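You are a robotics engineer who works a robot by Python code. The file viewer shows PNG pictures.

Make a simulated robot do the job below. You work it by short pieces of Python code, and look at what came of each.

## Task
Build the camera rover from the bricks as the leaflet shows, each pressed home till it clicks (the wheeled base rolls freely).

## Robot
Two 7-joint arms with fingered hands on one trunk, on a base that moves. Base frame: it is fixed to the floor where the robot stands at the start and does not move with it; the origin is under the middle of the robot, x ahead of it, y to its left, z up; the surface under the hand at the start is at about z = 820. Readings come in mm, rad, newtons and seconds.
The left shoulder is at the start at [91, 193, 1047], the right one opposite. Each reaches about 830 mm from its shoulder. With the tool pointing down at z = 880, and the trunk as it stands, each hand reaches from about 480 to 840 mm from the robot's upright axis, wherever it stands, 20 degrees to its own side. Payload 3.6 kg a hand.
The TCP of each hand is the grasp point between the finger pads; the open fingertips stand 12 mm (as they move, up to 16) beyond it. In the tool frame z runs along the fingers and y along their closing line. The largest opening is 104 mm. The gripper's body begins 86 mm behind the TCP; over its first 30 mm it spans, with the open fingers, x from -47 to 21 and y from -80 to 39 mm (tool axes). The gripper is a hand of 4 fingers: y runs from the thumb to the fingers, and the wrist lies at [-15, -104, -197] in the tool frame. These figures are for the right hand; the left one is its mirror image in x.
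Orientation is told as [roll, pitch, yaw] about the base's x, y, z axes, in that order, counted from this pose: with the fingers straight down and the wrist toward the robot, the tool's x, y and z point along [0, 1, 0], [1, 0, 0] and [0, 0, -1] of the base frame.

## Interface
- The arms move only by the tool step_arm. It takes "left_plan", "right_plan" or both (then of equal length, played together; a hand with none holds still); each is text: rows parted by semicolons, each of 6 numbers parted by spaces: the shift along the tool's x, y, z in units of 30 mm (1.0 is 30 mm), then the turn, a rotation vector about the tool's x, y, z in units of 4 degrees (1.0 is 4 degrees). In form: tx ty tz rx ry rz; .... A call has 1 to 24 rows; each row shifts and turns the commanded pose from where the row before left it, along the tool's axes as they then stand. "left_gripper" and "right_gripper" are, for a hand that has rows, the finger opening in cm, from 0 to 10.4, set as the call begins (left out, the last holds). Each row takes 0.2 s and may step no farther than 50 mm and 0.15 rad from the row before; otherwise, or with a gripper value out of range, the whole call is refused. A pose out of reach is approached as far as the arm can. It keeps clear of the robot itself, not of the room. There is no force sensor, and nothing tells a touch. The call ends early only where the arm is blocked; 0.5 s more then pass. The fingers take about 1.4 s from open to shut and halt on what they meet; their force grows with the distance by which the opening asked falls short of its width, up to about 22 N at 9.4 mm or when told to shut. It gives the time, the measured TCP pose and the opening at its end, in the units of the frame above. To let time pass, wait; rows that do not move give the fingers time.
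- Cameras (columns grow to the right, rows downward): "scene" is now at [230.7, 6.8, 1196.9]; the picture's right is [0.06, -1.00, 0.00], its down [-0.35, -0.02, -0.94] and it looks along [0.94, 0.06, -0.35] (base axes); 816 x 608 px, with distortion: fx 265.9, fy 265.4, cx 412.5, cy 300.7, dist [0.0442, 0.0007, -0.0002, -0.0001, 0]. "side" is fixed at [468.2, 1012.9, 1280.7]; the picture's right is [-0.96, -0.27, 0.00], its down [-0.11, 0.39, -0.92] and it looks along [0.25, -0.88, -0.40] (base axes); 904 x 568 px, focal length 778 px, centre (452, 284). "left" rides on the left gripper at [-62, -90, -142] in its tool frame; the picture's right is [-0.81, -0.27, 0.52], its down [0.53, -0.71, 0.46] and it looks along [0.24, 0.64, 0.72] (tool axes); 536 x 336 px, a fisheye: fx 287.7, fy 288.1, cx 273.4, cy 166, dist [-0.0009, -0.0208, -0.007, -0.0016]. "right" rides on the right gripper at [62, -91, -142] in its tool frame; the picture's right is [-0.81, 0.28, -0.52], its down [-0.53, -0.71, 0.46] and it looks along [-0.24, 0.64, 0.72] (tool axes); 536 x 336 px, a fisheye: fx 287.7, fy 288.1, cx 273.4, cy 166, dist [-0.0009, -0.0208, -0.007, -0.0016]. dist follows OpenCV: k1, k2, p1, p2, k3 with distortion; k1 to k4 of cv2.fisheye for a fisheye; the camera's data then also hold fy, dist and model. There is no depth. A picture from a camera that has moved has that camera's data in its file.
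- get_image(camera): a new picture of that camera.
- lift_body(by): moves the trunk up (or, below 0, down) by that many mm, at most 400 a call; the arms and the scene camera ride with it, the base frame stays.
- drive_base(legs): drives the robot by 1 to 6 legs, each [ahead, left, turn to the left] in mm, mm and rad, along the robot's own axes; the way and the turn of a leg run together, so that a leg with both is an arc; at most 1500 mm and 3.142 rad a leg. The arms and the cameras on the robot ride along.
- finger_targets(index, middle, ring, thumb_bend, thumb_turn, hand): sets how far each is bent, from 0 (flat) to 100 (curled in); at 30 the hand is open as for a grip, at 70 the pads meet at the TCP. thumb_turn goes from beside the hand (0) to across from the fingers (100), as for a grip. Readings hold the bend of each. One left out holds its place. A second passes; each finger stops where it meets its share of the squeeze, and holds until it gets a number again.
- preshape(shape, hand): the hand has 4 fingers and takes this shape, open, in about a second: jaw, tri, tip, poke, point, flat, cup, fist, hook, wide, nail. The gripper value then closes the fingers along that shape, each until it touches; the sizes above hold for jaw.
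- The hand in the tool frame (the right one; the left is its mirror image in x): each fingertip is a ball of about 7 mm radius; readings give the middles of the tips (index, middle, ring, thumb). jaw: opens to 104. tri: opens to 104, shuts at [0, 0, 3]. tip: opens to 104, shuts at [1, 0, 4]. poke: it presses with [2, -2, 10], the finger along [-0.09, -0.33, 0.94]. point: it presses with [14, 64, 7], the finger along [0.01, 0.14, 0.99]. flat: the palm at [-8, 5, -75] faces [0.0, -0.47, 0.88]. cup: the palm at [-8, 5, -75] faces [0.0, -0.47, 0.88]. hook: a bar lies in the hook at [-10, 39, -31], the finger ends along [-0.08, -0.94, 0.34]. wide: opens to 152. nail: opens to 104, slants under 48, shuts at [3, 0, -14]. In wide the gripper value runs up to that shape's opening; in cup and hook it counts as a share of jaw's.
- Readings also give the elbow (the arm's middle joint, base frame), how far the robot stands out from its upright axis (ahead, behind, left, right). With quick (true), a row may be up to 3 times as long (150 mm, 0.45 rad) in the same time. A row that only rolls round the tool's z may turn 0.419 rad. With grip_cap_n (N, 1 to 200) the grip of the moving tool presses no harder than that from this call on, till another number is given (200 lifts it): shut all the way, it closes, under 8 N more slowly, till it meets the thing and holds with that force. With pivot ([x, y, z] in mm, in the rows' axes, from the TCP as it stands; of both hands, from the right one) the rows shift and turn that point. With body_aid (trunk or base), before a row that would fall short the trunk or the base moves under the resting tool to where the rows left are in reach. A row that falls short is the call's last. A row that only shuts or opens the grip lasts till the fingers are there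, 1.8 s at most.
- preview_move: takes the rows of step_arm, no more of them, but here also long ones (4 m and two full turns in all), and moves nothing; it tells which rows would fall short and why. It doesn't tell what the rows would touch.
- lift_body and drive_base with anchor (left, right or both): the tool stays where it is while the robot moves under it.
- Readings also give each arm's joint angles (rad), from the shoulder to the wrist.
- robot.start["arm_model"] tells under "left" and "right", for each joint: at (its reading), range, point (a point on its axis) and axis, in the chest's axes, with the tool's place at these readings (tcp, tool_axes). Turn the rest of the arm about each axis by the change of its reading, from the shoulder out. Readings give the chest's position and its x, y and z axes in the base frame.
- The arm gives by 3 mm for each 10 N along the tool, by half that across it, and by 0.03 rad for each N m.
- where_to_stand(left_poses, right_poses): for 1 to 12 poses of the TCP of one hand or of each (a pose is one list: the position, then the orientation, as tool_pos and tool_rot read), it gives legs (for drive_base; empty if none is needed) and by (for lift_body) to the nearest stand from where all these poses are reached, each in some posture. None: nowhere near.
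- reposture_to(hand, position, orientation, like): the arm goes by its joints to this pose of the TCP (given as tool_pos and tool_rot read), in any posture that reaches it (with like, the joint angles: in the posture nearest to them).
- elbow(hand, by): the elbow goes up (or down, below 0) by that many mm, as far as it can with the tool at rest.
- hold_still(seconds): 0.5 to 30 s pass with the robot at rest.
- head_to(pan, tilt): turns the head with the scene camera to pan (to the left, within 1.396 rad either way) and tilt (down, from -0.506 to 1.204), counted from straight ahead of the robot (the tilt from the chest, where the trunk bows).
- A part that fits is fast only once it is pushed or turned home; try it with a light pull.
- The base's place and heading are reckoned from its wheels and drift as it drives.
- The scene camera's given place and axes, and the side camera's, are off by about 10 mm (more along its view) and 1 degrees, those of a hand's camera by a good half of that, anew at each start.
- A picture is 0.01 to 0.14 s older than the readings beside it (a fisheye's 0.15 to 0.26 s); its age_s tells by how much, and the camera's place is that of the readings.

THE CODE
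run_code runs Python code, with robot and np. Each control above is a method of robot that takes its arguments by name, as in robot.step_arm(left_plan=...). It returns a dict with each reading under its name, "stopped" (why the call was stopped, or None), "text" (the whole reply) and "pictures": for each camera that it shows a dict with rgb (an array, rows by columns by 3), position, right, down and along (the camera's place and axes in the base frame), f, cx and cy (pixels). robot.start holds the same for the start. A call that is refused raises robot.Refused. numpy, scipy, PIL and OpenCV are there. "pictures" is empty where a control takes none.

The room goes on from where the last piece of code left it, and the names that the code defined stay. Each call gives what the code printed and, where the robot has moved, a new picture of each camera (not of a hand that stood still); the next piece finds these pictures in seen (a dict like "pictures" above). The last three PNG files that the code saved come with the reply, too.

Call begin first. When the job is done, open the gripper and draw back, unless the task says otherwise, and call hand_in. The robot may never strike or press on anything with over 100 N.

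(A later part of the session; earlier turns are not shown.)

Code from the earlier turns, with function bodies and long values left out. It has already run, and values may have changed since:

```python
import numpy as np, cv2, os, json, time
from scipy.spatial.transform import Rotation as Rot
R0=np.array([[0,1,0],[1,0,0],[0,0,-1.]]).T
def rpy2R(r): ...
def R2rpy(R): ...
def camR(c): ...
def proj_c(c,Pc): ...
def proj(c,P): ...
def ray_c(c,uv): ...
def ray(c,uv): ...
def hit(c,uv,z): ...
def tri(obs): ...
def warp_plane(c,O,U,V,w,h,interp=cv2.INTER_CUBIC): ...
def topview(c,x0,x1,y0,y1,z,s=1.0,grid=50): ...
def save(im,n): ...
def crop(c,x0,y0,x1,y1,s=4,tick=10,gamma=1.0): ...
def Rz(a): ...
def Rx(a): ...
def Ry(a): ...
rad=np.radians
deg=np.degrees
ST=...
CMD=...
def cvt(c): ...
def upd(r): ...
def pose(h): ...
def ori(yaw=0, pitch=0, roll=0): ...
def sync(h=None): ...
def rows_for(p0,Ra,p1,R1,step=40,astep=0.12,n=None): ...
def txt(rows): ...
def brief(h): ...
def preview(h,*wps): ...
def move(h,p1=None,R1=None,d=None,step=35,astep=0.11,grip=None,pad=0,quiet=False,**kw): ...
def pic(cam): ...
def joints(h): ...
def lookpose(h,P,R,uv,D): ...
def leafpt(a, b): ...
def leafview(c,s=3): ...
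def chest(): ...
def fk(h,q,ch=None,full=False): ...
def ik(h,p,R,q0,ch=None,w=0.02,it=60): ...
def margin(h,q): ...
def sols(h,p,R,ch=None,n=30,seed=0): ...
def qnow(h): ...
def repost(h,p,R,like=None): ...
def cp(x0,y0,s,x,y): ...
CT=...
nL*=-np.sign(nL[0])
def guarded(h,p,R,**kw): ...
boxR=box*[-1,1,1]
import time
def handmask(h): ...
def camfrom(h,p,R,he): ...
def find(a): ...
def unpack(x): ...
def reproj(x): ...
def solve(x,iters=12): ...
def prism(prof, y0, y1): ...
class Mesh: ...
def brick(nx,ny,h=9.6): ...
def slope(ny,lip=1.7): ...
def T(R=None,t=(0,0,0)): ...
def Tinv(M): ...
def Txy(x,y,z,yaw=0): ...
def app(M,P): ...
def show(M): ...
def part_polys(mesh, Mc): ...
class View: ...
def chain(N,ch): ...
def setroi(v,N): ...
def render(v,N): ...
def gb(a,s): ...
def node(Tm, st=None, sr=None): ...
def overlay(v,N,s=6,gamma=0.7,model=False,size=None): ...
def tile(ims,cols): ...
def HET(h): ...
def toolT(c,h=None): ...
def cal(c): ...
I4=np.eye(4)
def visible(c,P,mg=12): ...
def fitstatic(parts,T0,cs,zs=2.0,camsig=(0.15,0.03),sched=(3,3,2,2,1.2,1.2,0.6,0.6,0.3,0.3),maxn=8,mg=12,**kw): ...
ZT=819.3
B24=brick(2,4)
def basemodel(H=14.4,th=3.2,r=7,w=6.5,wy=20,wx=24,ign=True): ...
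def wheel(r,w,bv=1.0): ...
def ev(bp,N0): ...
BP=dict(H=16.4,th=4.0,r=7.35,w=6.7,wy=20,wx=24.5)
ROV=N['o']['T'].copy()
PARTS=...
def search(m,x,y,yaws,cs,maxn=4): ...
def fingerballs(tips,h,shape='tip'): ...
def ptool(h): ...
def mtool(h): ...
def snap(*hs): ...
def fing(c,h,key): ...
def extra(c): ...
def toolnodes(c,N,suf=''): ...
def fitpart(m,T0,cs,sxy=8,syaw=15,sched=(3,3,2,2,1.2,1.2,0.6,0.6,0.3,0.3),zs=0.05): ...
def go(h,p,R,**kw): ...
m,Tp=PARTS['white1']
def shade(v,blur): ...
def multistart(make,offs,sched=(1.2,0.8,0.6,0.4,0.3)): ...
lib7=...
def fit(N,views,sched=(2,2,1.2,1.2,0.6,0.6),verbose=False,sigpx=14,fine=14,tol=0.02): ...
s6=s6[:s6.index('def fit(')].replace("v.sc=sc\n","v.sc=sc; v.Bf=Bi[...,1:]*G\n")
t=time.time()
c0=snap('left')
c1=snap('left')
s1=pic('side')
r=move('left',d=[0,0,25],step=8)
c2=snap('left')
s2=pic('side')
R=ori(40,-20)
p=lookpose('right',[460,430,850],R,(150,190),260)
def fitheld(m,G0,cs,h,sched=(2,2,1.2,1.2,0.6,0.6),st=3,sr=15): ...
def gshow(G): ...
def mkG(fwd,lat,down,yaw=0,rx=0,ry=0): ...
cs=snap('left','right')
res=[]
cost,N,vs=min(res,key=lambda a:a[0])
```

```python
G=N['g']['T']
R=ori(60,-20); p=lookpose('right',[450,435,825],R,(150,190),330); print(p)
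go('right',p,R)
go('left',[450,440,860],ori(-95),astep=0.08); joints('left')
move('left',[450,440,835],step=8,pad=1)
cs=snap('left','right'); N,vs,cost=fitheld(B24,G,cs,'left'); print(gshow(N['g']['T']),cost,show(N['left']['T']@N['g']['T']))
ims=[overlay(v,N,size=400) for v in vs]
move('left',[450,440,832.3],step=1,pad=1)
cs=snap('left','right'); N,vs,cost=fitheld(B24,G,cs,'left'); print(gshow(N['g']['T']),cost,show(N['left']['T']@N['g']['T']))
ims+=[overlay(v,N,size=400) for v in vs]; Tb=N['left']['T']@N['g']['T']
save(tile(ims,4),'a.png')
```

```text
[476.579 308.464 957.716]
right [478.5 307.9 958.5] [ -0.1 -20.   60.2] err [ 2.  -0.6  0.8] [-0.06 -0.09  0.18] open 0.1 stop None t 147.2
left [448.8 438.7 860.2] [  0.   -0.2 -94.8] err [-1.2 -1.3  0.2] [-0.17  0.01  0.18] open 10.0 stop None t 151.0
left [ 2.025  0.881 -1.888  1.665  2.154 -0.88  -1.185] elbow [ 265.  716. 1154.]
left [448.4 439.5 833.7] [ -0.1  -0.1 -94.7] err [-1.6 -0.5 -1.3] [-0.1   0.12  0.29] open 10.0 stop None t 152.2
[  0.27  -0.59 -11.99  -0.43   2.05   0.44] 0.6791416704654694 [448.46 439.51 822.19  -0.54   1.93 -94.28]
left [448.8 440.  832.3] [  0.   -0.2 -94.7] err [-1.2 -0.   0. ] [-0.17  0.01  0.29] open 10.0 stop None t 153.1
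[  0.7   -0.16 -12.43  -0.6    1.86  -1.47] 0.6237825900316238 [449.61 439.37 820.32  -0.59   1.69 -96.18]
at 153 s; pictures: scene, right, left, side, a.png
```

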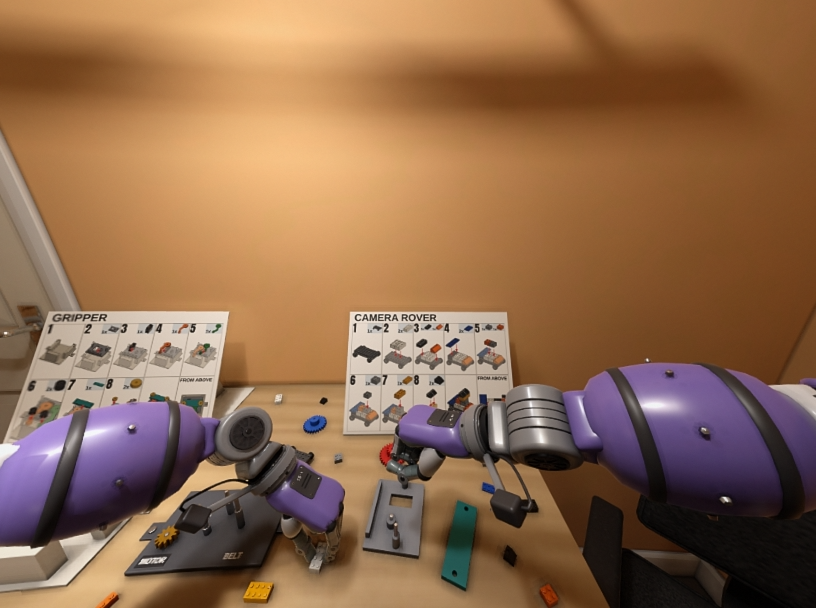

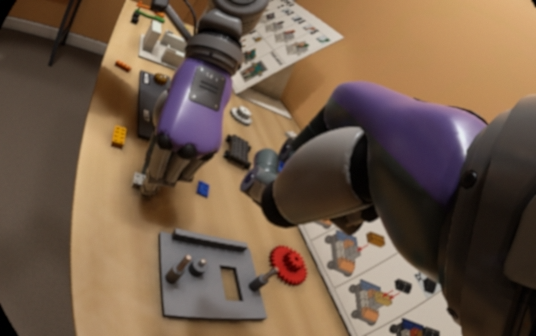

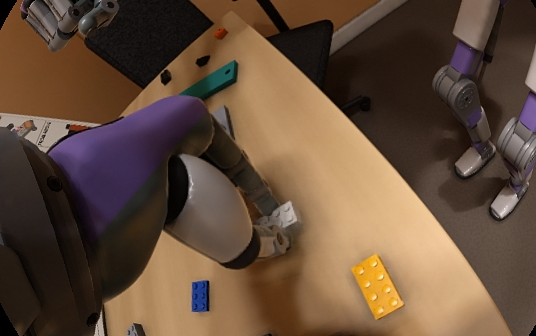

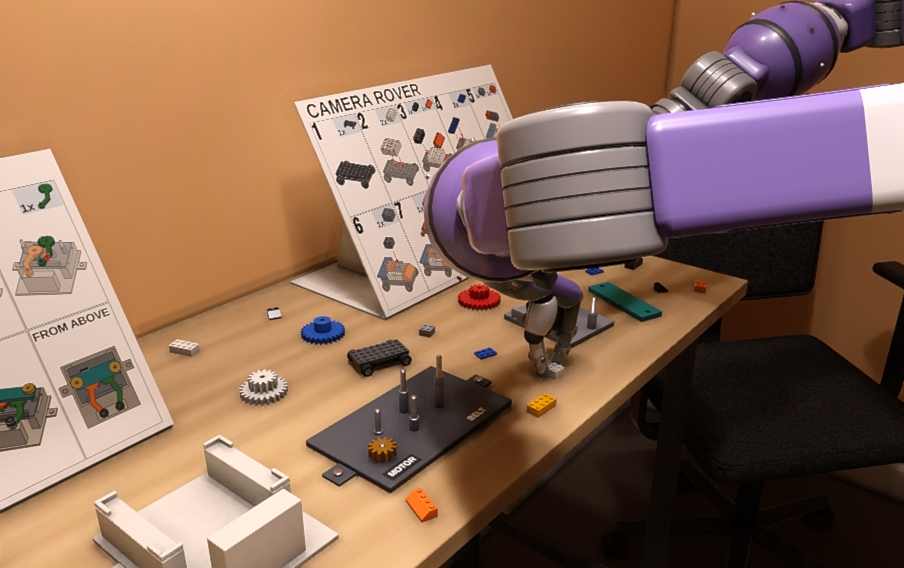

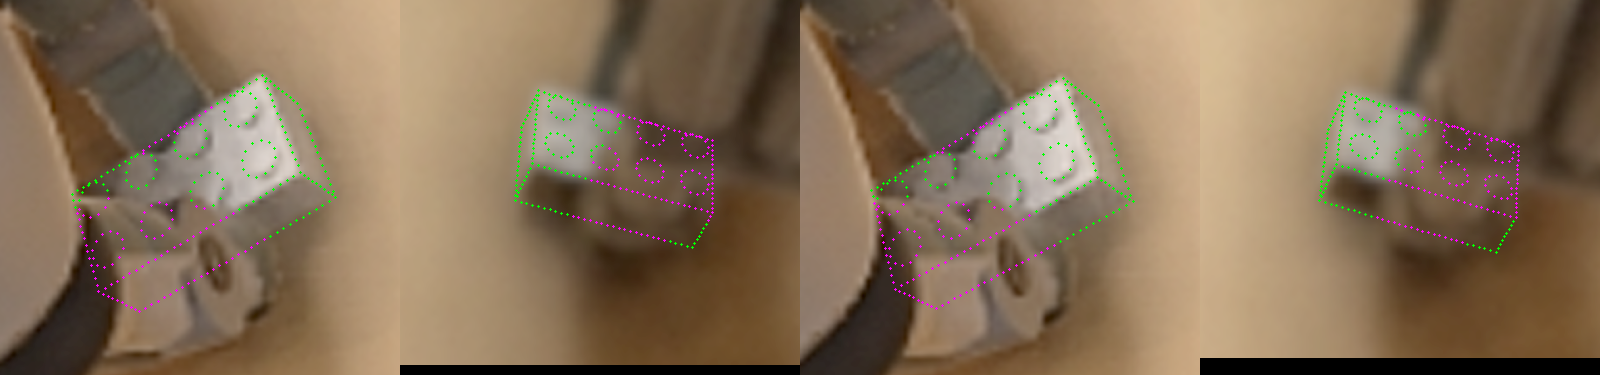

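```python
move('left',d=[0,0,-0.6],step=1,pad=1)
c0=snap('left')
r=move('left',grip=24,pad=2); print(r['left_fingertips'])
c1=snap('left')
move('left',d=[0,0,30],step=8)
c2=snap('left')
Tp=Txy(449.6,439.4,ZT,-96)
for c in(c1,c2):
    N,vs,cost=fitpart(B24,Tp,c); print(show(N['o']['T']),cost,gshow(Tinv(N['left']['T'])@N['o']['T']))
Tp=N['o']['T']; PARTS['white1']=(B24,Tp)
save(tile([crop(c[0],235,175,325,265,5,0,0.7) for c in(c0,c1)]+[overlay(vs[0],N,size=450)],3),'a.png')
```

```text
left [448.8 440.  832.2] [  0.   -0.2 -94.7] err [-1.2 -0.   0.5] [-0.17  0.01  0.29] open 10.0 stop None t 153.6
left [450.  439.6 832. ] [ -0.1  -0.1 -94.7] err [-0.  -0.4  0.3] [-0.1   0.12  0.29] open 25.0 stop None t 155.5
[[-1.2, 14.8, 1.3], [9.3, -3.1, -49.9], [24.5, -7.1, -59.8], [0.1, -13.3, 1.0]]
left [450.5 440.4 861.9] [  0.   -0.1 -94.7] err [0.5 0.4 0.2] [-0.11  0.01  0.29] open 22.2 stop None t 156.7
[450.46 437.83 819.3   -0.    -0.   -95.74] 0.9283105134963989 [  1.7    0.67 -12.68   0.11   0.12  -1.03]
[449.93 437.17 819.31   0.    -0.   -95.53] 0.7073630690574646 [  3.18  -0.3  -41.34   0.     0.1   -0.82]
at 157 s; pictures: scene, left, side, a.png
```

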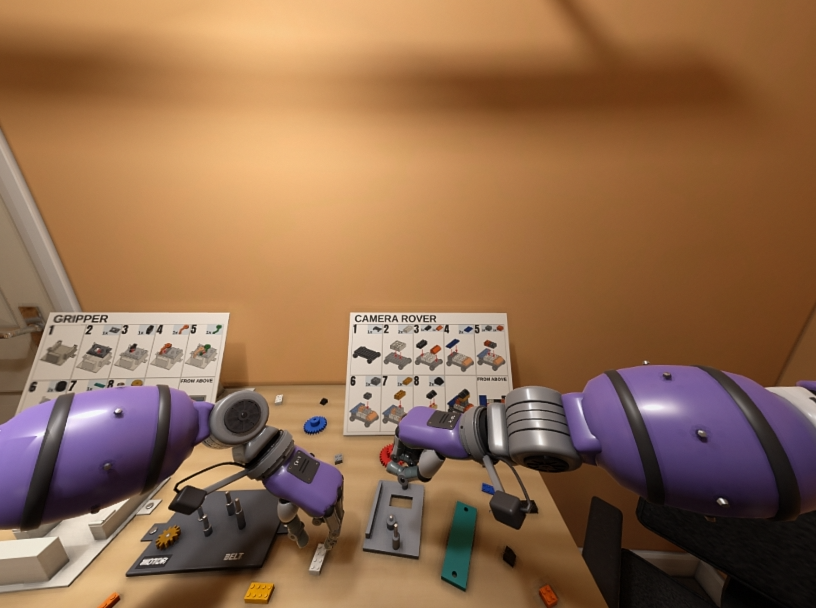

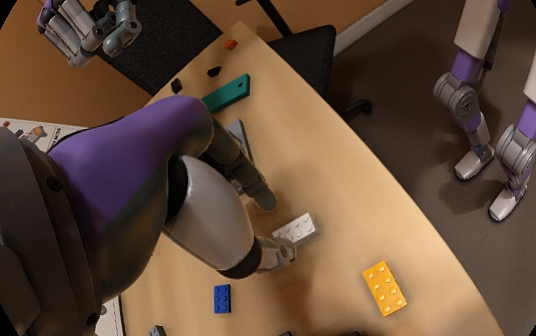

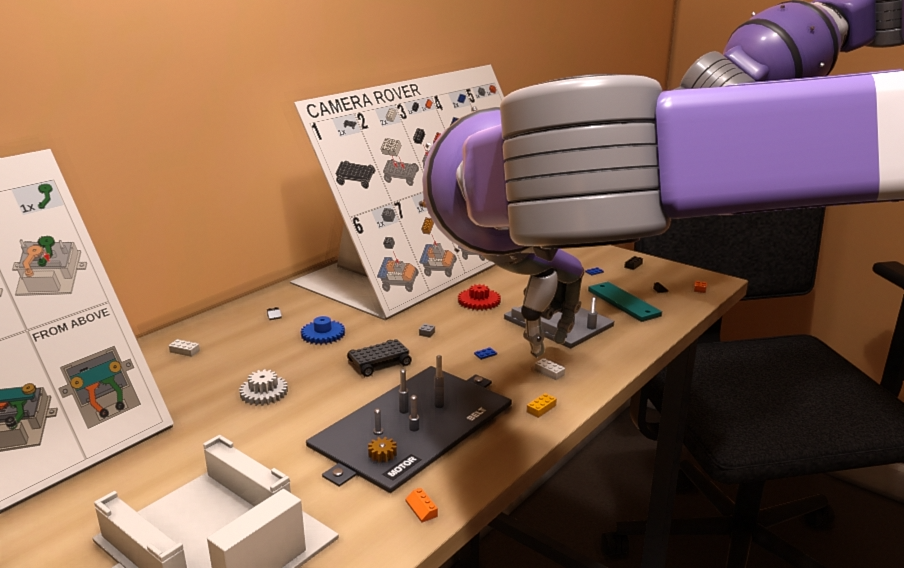

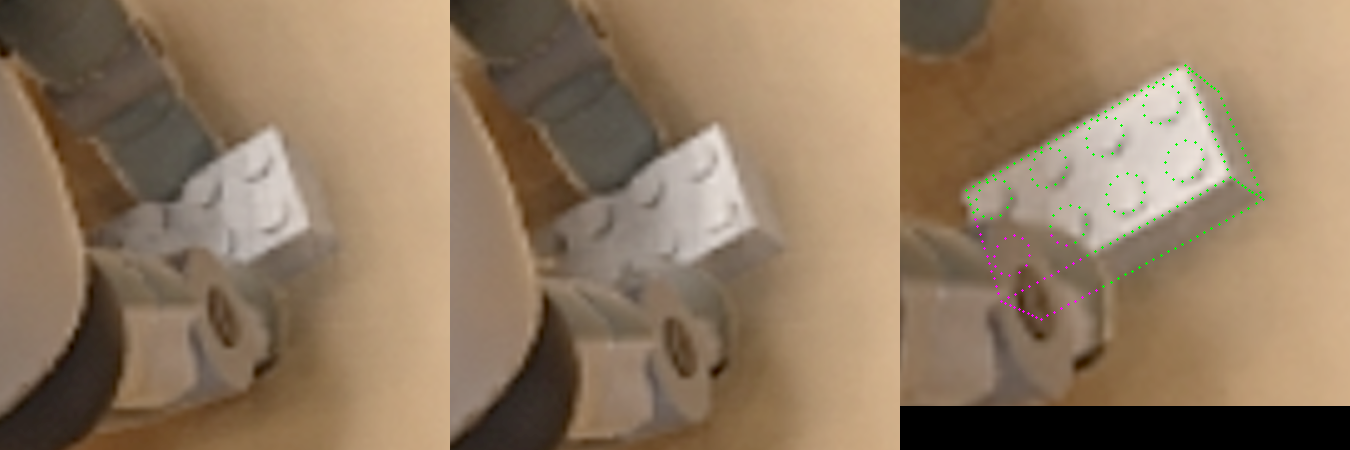

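```python
cp0,cR0=chest()
Ro=ori(30,-20); po=lookpose('right',[615,548,842],Ro,(150,195),215); print(po, 'leaf clear',((po+boxR@Ro.T-CT['TL'])@nL).min())
tests=[('left',[615,548,850],ori(-20)),('right',po,Ro),('right',[607,525,850],ori(70)),('left',[813,679,832],ori(10)),('left',[405,704,832],ori(-20)),('left',[413,508,832],ori(-93)),('right',[527,88,832],ori(93)),('right',[412,108,832],ori(21)),('right',[807,551,832],ori(63)),('left',[450,437,832],ori(0))]
for du,dv in[(0,0),(60,100),(60,180),(120,180)]:
    ch=(cp0+[du,dv,0],cR0); out=[]
    for h,p,R in tests:
        so=[x for x in sols(h,p,R,ch,n=10) if x[1][1]<1.4 and x[1][5]<0]
        out.append('%.2f(%.1f)'%(so[0][0],so[0][1][3]) if so else '---')
    print(du,dv,out)
```

```text
[640.953 475.292 895.056] leaf clear 36.08233804196791
0 0 ['1.04(1.3)', '0.29(1.0)', '---', '---', '0.49(1.9)', '0.76(1.7)', '0.66(1.1)', '0.28(2.2)', '---', '0.36(2.2)']
60 100 ['0.80(1.7)', '0.62(1.6)', '0.10(1.1)', '---', '0.21(2.3)', '0.46(2.1)', '0.63(1.3)', '0.22(2.3)', '---', '0.25(2.2)']
60 180 ['0.69(1.7)', '0.77(1.7)', '0.32(1.3)', '---', '0.09(2.4)', '0.48(2.0)', '0.50(1.0)', '0.39(2.1)', '---', '0.34(2.1)']
120 180 ['0.57(1.9)', '0.52(2.0)', '0.29(1.6)', '0.79(0.9)', '---', '0.26(2.3)', '0.58(1.3)', '0.27(2.2)', '---', '0.05(2.2)']
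at 157 s; pictures: none, as the robot has not moved
```

```python
go('left',[450,440,950],ori(-50))
go('right',[460,230,1000],ori(30,-20))
r=upd(robot.drive_base(legs=[[60,130,0]])); print(r['stopped'],r['robot x, y, heading']); sync(); brief('left'); brief('right')
go('left',[500,520,930],ori(-20),grip=44,pad=1); joints('left'); joints('right')
cs=snap('left')
BASE=basemodel(**BP)
for nm,m,Tp in[('rover',BASE,ROV)]+[(k,)+PARTS[k] for k in('white1','blue1','grey1','yellow')]:
    try:
        N,vs,cost=fitpart(m,Tp,cs,sxy=15,sched=(4,4,3,3,2,2,1.2,1.2,0.6)); print(nm,show(N['o']['T'])-show(Tp),cost)
    except Exception as e: print(nm,e)
```

```text
left [451.2 439.2 950.3] [  0.2  -0.3 -49.8] err [ 1.2 -0.8  0.3] [-0.07 -0.36  0.21] open 22.5 stop None t 158.7
right [460.4 229.8 999.3] [  0.2 -20.1  30. ] err [ 0.4 -0.2 -0.7] [0.24 0.01 0.04] open 0.1 stop None t 160.3
None [206.1, 381.7, -0.405]
left [511.7 568.2 949.3] [  0.3  -0.3 -49.7] err [0. 0. 0.] [0. 0. 0.] open 22.5 stop None t 162.2
right [521.4 358.5 998.6] [  0.1 -20.1  30.2] err [0. 0. 0.] [0. 0. 0.] open 0.1 stop None t 162.2
left [502.5 520.5 932. ] [ -0.2   0.1 -20. ] err [2.5 0.5 2. ] [-0.14  0.11  0.  ] open 41.9 stop None t 163.6
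left [ 2.307  0.834 -2.009  2.26   0.885 -1.018  1.325] elbow [ 332.  835. 1211.]
right [ 2.086  1.009 -1.688  2.365  0.621 -0.92   1.183] elbow [ 300.  -12. 1172.]
rover [ 2.42  0.37  0.   -0.01  0.    0.94] 0.8289211988449097
white1 [1.48 1.88 0.   0.   0.   0.15] 0.5257366299629211
blue1 [ 3.45 -0.65  0.   -0.    0.   -0.07] 0.8977257013320923
grey1 [ 3.76 -0.35  0.   -0.   -0.   -0.37] 0.607077956199646
yellow [ 2.27 -0.29  0.   -0.    0.    0.53] 1.8968323469161987
at 164 s; pictures: scene, right, left, side
```

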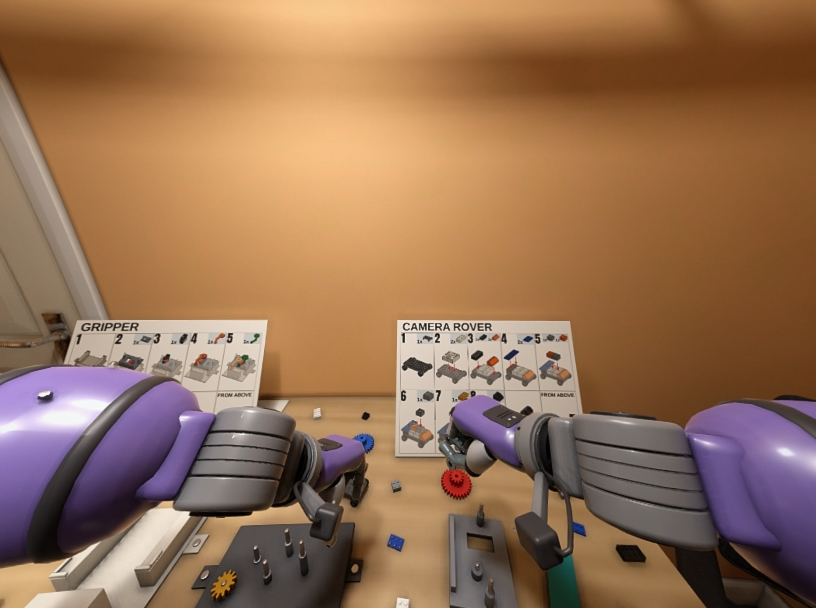

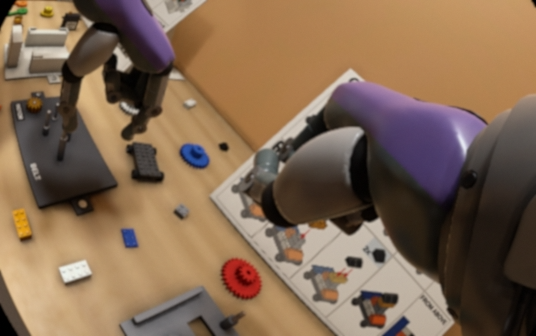

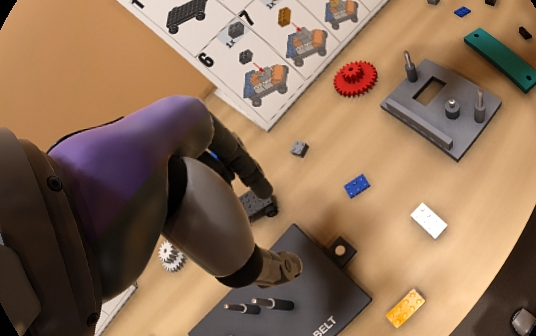

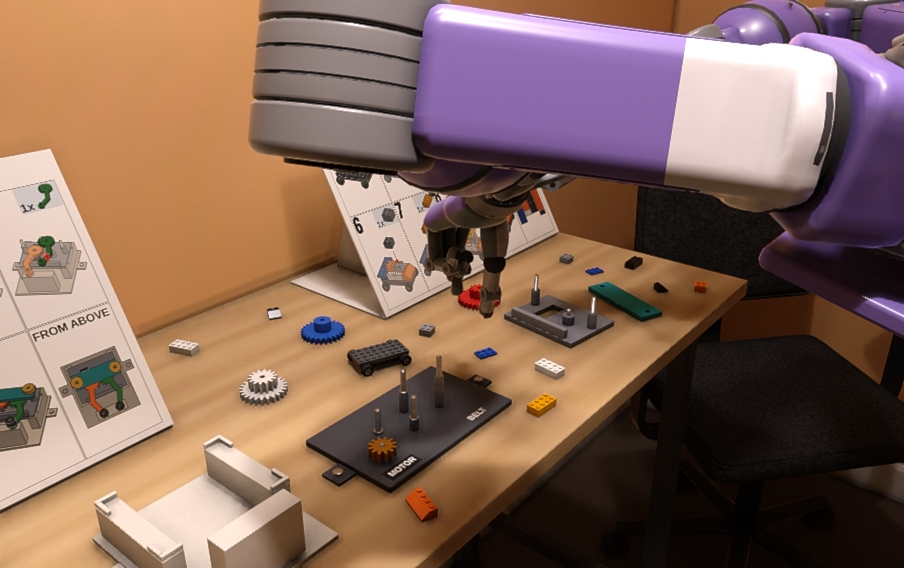

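```python
for k in PARTS: PARTS[k][1][0,3]+=2.5
ROV[0,3]+=2.5
lib8=r'''
def yawof(M): return deg(np.arctan2(M[1,0],M[0,0]))
def wrap(a,p=360): return (a+p/2)%p-p/2
def fitpart_ms(m,T0,cs,sxy=8,**kw):
    res=[]
    for sched in((3,3,2,2,1.2,1.2,0.6,0.6),(1.2,1.2,0.6,0.6)):
        res.append(fitpart(m,T0,cs,sxy=sxy,sched=sched,**kw))
    return min(res,key=lambda a:a[2])
def approach(h,nm,yaw,width,rel=90,zg=12.3,open_=None,off=(0,0),cams=None,hs=(60,20)):
    # rel: hand yaw minus part yaw (mod 180/90 as resolved near the asked yaw)
    m,Tp=PARTS[nm]; op=open_ or width+12; errs=[]; ims=[]; obs=[]
    def hy(Tp): return yaw+wrap(yawof(Tp)+rel-yaw,90)
    def tgt(Tp,dz,e):
        y=hy(Tp); return Tp[:3,3]*[1,1,0]+[0,0,ZT+zg+dz]+Rz(rad(y))@[off[0],off[1],0]-e,ori(y)
    e=np.zeros(3)
    for i,dz in enumerate(hs):
        p,R=tgt(Tp,dz,e); go(h,p,R,grip=op if i==0 else None,step=25 if i==0 else 12,pad=1,quiet=True)
        errs.append(pose(h)[0]-CMD[h][0]); cs=snap(*(cams or [h]))
        N,vs,cost=fitpart_ms(m,Tp,cs); Tp=N['o']['T']; errs[-1]=N[h]['T'][:3,3]-CMD[h][0]; e=np.mean(errs,0)
        print('  seen',show(Tp),'cost',round(cost,2),'err',errs[-1].round(1)); ims+=[overlay(v,N,size=300) for v in vs]; obs.append(Tp.copy())
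    Tp=Tp.copy(); Tp[:3,3]=np.mean([o[:3,3] for o in obs],0); PARTS[nm]=(m,Tp)
    return ims,tgt(Tp,0,e)
def grab(h,p,R,cap=12,lift=30,to=0):
    move(h,np.r_[p[:2],CMD[h][0][2]],R,quiet=True); move(h,p,R,step=6,pad=1); c0=snap(h)
    r=move(h,grip=to,pad=4,grip_cap_n=cap); c1=snap(h)
    r=move(h,d=[0,0,lift],step=6,pad=1); print(r[h+'_fingertips']); c2=snap(h)
    x0=225 if h=='left' else 215
    return [crop(c[0],x0,175,x0+100,275,3,0,0.6) for c in(c0,c1,c2)]
'''
open('lib8.py','w').write(lib8); exec(lib8)
go('right',[470,250,1000],ori(30,-20),quiet=True)
ims,(p,R)=approach('left','white1',-5,32); print(p,deg(R2rpy(R))); joints('left')
save(tile(ims,4),'a.png')
```

```text
seen [447.53 434.92 819.31   0.    -0.   -94.9 ] cost 0.46 err [1.7 0.7 1.4]
  seen [450.21 438.38 819.3    0.    -0.   -95.49] cost 0.37 err [ 1.  -0.4  1.7]
[447.525 436.544 830.065] [ 0.     0.    -5.494]
left [ 2.014  0.415 -2.004  2.239  0.62  -1.442  1.943] elbow [ 399.  724. 1150.]
at 167 s; pictures: scene, right, left, side, a.png
```

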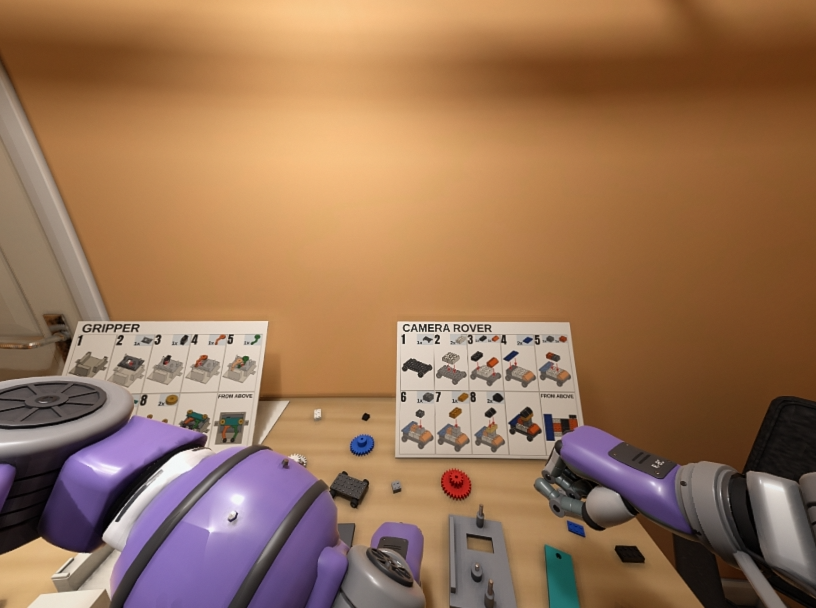

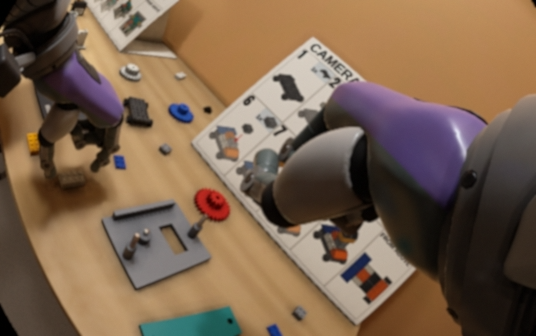

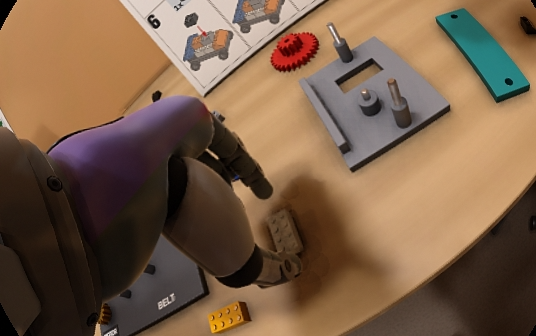

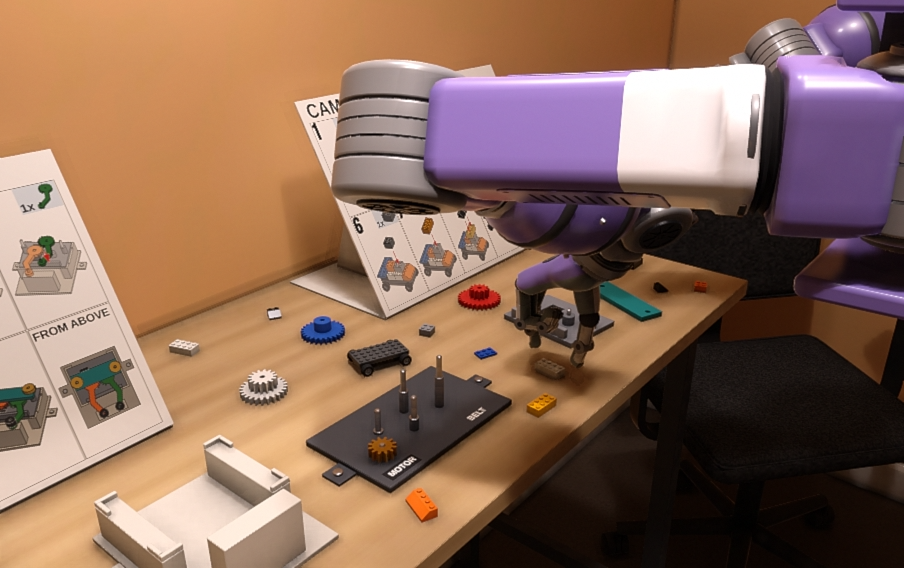

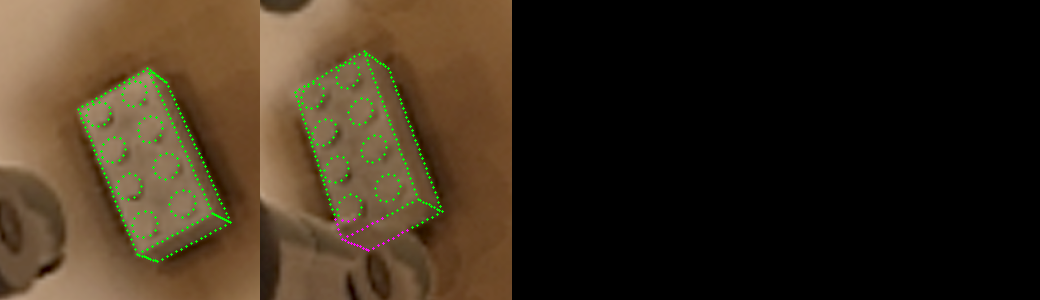

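```python
def snap(*hs,wait=0.5):
    if wait: upd(robot.hold_still(seconds=wait))
    cs=[pic(h) for h in hs]
    for c in cs: c['shape']={k:ST[k+'_shape'] for k in('left','right')}
    return cs
m,Tp=PARTS['white1']
for dz in(0,20,20,-20,-20):
    move('left',d=[0,0,dz],step=12,quiet=True)
    for w in(0,0.5,1.0):
        cs=snap('left',wait=w); N,vs,cost=fitpart_ms(m,Tp,cs)
        print(dz,w,show(N['o']['T'])[[0,1,5]],'meas-cmd',(pose('left')[0]-CMD['left'][0]).round(1),'fit-cmd',(N['left']['T'][:3,3]-CMD['left'][0]).round(1),'rel',gshow(Tinv(N['left']['T'])@N['o']['T'])[:3],round(cost,2),cs[0]['age_s'])
```

```text
0 0 [449.91 436.49 -94.66] meas-cmd [ 1.  -0.5  1.1] fit-cmd [ 1.  -0.5  1.2] rel [  2.8    3.05 -32.15] 0.61 0.19
0 0.5 [450.2  436.62 -94.75] meas-cmd [ 0.9 -0.5  1.2] fit-cmd [ 0.9 -0.5  1.3] rel [  3.16   3.26 -32.2 ] 0.56 0.168
0 1.0 [450.41 439.17 -95.57] meas-cmd [ 0.9 -0.5  1.2] fit-cmd [ 0.9 -0.6  1.7] rel [  3.15   5.84 -32.63] 0.34 0.17
20 0 [449.76 439.41 -95.87] meas-cmd [ 0.1 -0.7  1.9] fit-cmd [ 0.1 -0.7  2. ] rel [  3.26   6.26 -52.92] 0.36 0.178
20 0.5 [450.28 439.36 -95.77] meas-cmd [ 0.5 -0.6  1.8] fit-cmd [ 0.5 -0.6  1.9] rel [  3.38   6.16 -52.85] 0.3 0.19
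20 1.0 [450.23 439.36 -95.57] meas-cmd [ 0.4 -0.7  1.8] fit-cmd [ 0.4 -0.7  1.9] rel [  3.42   6.2  -52.8 ] 0.31 0.192
20 0 [449.77 439.06 -95.87] meas-cmd [-0.1  0.5  0.5] fit-cmd [-0.1  0.5  0.5] rel [  3.59   4.75 -71.4 ] 0.41 0.183
20 0.5 [449.76 438.91 -95.69] meas-cmd [-0.1  0.3  0.6] fit-cmd [-0.1  0.3  0.6] rel [  3.59   4.83 -71.52] 0.44 0.195
20 1.0 [449.81 438.93 -95.98] meas-cmd [-0.1  0.2  0.6] fit-cmd [-0.2  0.2  0.6] rel [  3.68   4.98 -71.56] 0.44 0.197
-20 0 [449.54 439.31 -95.69] meas-cmd [0.5 0.9 0.2] fit-cmd [0.5 0.9 0.5] rel [  2.79   4.52 -51.38] 0.36 0.189
-20 0.5 [450.7  439.72 -95.6 ] meas-cmd [0.2 0.9 0.1] fit-cmd [0.2 0.9 0.3] rel [  4.23   5.1  -51.18] 0.4 0.2
-20 1.0 [450.66 439.71 -95.44] meas-cmd [0.3 0.9 0.2] fit-cmd [0.3 0.9 0.4] rel [  4.11   5.04 -51.28] 0.39 0.169
-20 0 [449.3  437.84 -95.69] meas-cmd [ 1.7 -0.2  0.8] fit-cmd [ 1.7 -0.2  1.7] rel [  1.46   4.02 -32.62] 0.4 0.193
-20 0.5 [450.4  437.19 -95.7 ] meas-cmd [ 1.2 -0.1  1. ] fit-cmd [ 1.2 -0.1  1.1] rel [  3.11   3.39 -32.  ] 0.53 0.171
-20 1.0 [447.   437.39 -95.  ] meas-cmd [ 1.3 -0.1  1.1] fit-cmd [ 1.3 -0.1  1.1] rel [ -0.41   3.24 -32.05] 0.56 0.173
at 178 s; pictures: scene, side
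```

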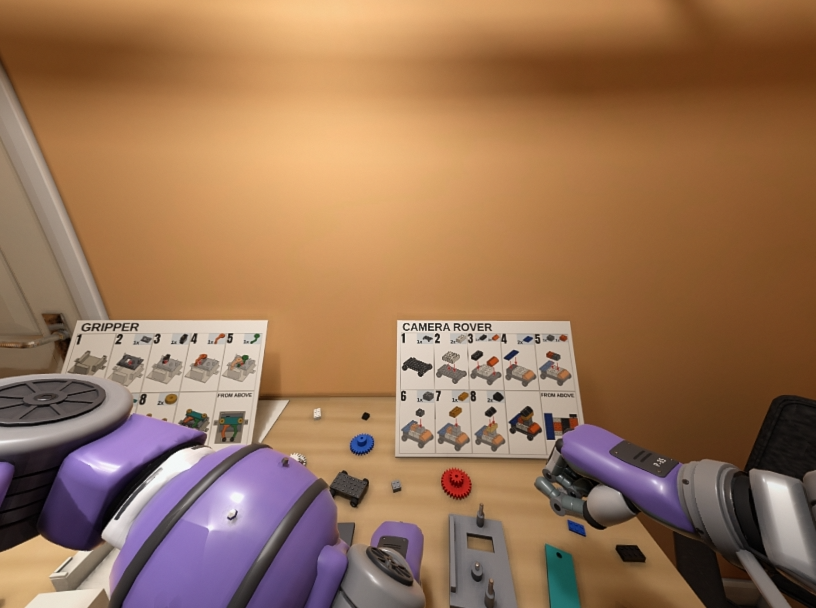

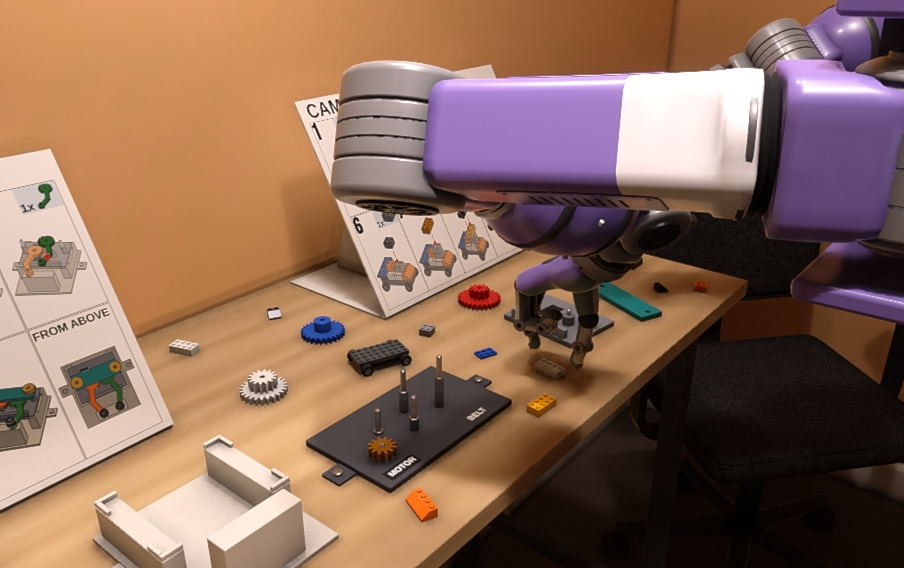

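```python
def shifted(T0,dx,dy,dz=0,yaw=0):
    M=T0.copy(); M[:3,3]+=[dx,dy,dz]; M[:3,:3]=Rz(rad(yaw))@M[:3,:3]; return M
def fitpart_ms(m,T0,cs,sxy=8,rad_=2.5,**kw):
    res=[fitpart(m,T0,cs,sxy=sxy,sched=(3,3,2,2,1.2,1.2,0.6,0.6),**kw)]
    for a in range(7):
        o=(0,0) if a==6 else (rad_*np.cos(a*np.pi/3),rad_*np.sin(a*np.pi/3))
        res.append(fitpart(m,shifted(T0,*o),cs,sxy=sxy,sched=(1.0,1.0,0.6),**kw))
    res.sort(key=lambda a:a[2]); b=res[0][0]['o']['T'][:3,3]
    agree=sum(np.linalg.norm(r[0]['o']['T'][:3,3]-b)<0.5 for r in res)
    if agree<2: print('  (only one start found the best fit)',[round(r[2],2) for r in res])
    return res[0]
t=time.time(); N,vs,cost=fitpart_ms(m,Tp,cs); print(show(N['o']['T']),cost,time.time()-t)
p=np.array([450.2,439.3,ZT+12.3])-[0.7,0,1.1]
ims=grab('left',p,ori(-5.6))
save(tile(ims,3),'a.png')
```

```text
[450.75 440.08 819.3    0.    -0.   -95.3 ] 0.3629166781902313 2.9686648845672607
left [452.  439.4 832.6] [-0.2 -0.1 -5.6] err [2.5 0.1 2.1] [-0.18 -0.04  0.04] open 41.7 stop None t 180.0
left [452.2 439.6 832.6] [-0.2 -0.2 -5.5] err [2.7 0.3 2.1] [-0.25 -0.21  0.1 ] open 27.1 stop None t 182.0
left [450.9 439.9 860.5] [-0.1  0.1 -5.6] err [1.4 0.6 0. ] [-0.05  0.06  0.04] open 27.0 stop None t 183.9
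[[-1.4, 21.0, 4.0], [8.1, -2.2, -58.5], [25.2, -5.2, -67.3], [-0.1, -19.6, 2.7]]
at 184 s; pictures: scene, left, side, a.png
```

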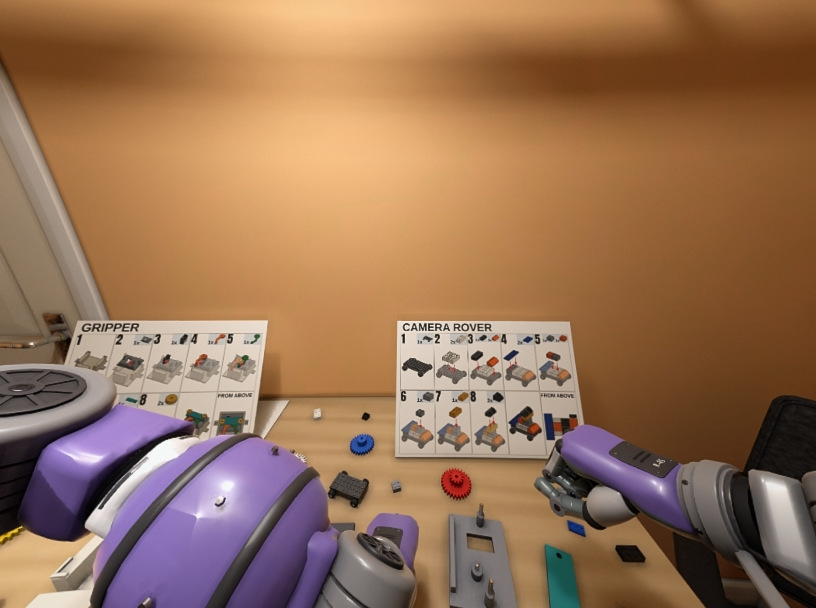

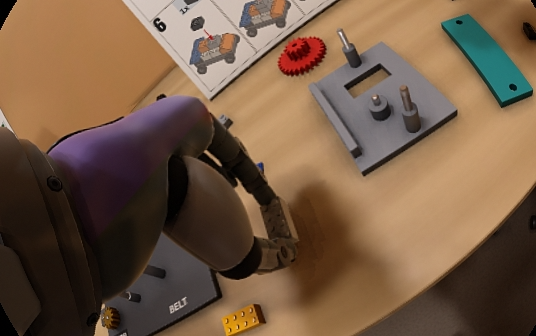

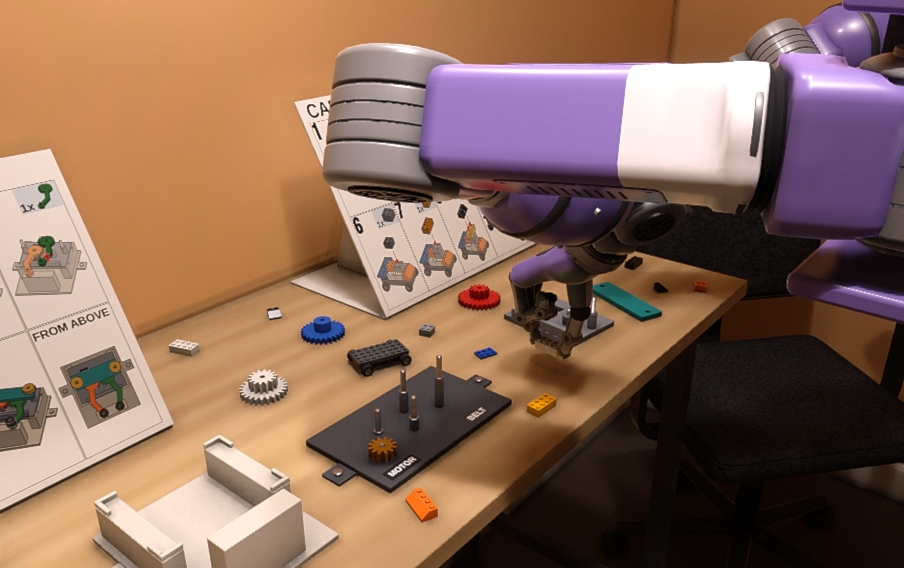

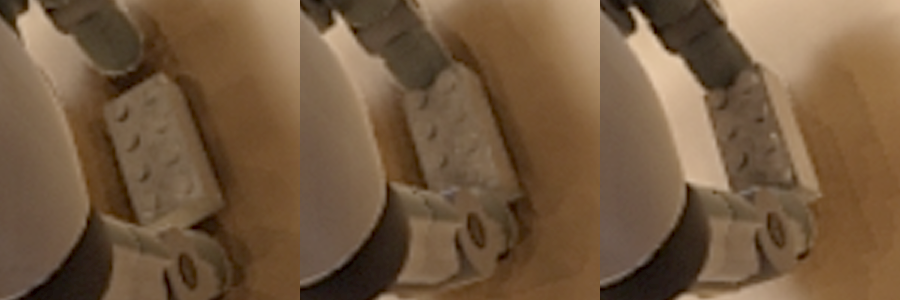

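```python
H0=BP['H']
def slot(X,Y,layer,yaw=0): return Txy(X,Y,H0+9.6*layer,yaw)
BUILT=[]   # (name, mesh, pose in rover frame)
def rovparts(): return BASE+[(m,L) for n,m,L in BUILT]
def joint(cs,h,m,G0,R0_,gs=(2,6),rs=(3,3),sched=(2,1.2,1.2,0.6,0.6),Gp=None):
    N={'rov':node(R0_,[rs[0],rs[0],0.05],[0.02,0.02,rs[1]])}; toolnodes(cs[0],N); objs=[(['rov'],rovparts())]
    if m is not None:
        N['g']=node(G0,*gs); objs.append(([h,'g'],[(m,I4)]))
        if Gp is not None: N['g']['T0']=Gp.copy()
    vs=[View(c,[c['name'],HET(c['name'])],objs,fing(c,'left','left')+fing(c,'right','right'),extra=extra(c),pad=10) for c in cs]
    cost=fit(N,vs,sched); return N,[v for v in vs if v.roi],cost
def relpose(N,h,S): return Tinv(N['rov']['T']@S)@N[h]['T']@N['g']['T']
move('left',d=[0,0,50],step=15,quiet=True)
S=slot(8,0,0); G=mkG(0,0,13,90)
Tt=ROV@S@Txy(0,0,45)@Tinv(G); print(show(Tt@T(R0.T)))
go('left',[Tt[0,3],Tt[1,3],910],Tt[:3,:3],step=25); go('left',Tt[:3,3],Tt[:3,:3],step=15); joints('left')
Ro=ori(30,-20); po=lookpose('right',[617,548,845],Ro,(150,195),225); print(po)
go('right',po+[-40,-70,50],Ro); go('right',po,Ro,step=15); joints('right')
cs=snap('left','right')
N,vs,cost=joint(cs,'left',B24,G,ROV); print(show(N['rov']['T']),gshow(N['g']['T']),show(relpose(N,'left',S)),[v.cost for v in vs])
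save(tile([overlay(v,N,size=500,model=True,gamma=0.55) for v in vs],1),'a.png')
```

```text
[620.09 556.04 893.68   0.    -0.   -19.97]
left [619.8 555.4 910.5] [  0.    0.1 -19.9] err [-0.3 -0.7  0.5] [0.02 0.06 0.03] open 27.0 stop None t 188.7
left [618.9 555.7 893.5] [  0.1   0.1 -20.1] err [-1.2 -0.3 -0.2] [ 0.13  0.02 -0.09] open 27.0 stop None t 189.5
left [ 2.206  0.738 -2.033  1.759  1.054 -0.735  0.97 ] elbow [ 352.  813. 1195.]
[637.318 471.289 905.282]
right [598.9 405.  960.1] [  0.1 -20.1  30.3] err [1.6 3.7 4.8] [ 0.07 -0.02  0.27] open 0.1 stop None t 191.2
right [640.  470.7 907.5] [  0.1 -20.1  30.2] err [ 2.7 -0.6  2.2] [0.12 0.01 0.23] open 0.1 stop None t 193.7
right [ 1.873  0.49  -1.705  1.716  0.443 -0.768  1.223] elbow [ 388.  114. 1118.]
[616.44 548.55 819.27  -0.01   0.    70.11] [  1.6   -1.22 -12.63   0.59   1.73  90.83] [-1.59 -2.04 46.35  0.68  1.64  0.67] [0.6088403463363647, 0.40160635113716125]
at 194 s; pictures: scene, right, left, side, a.png
```

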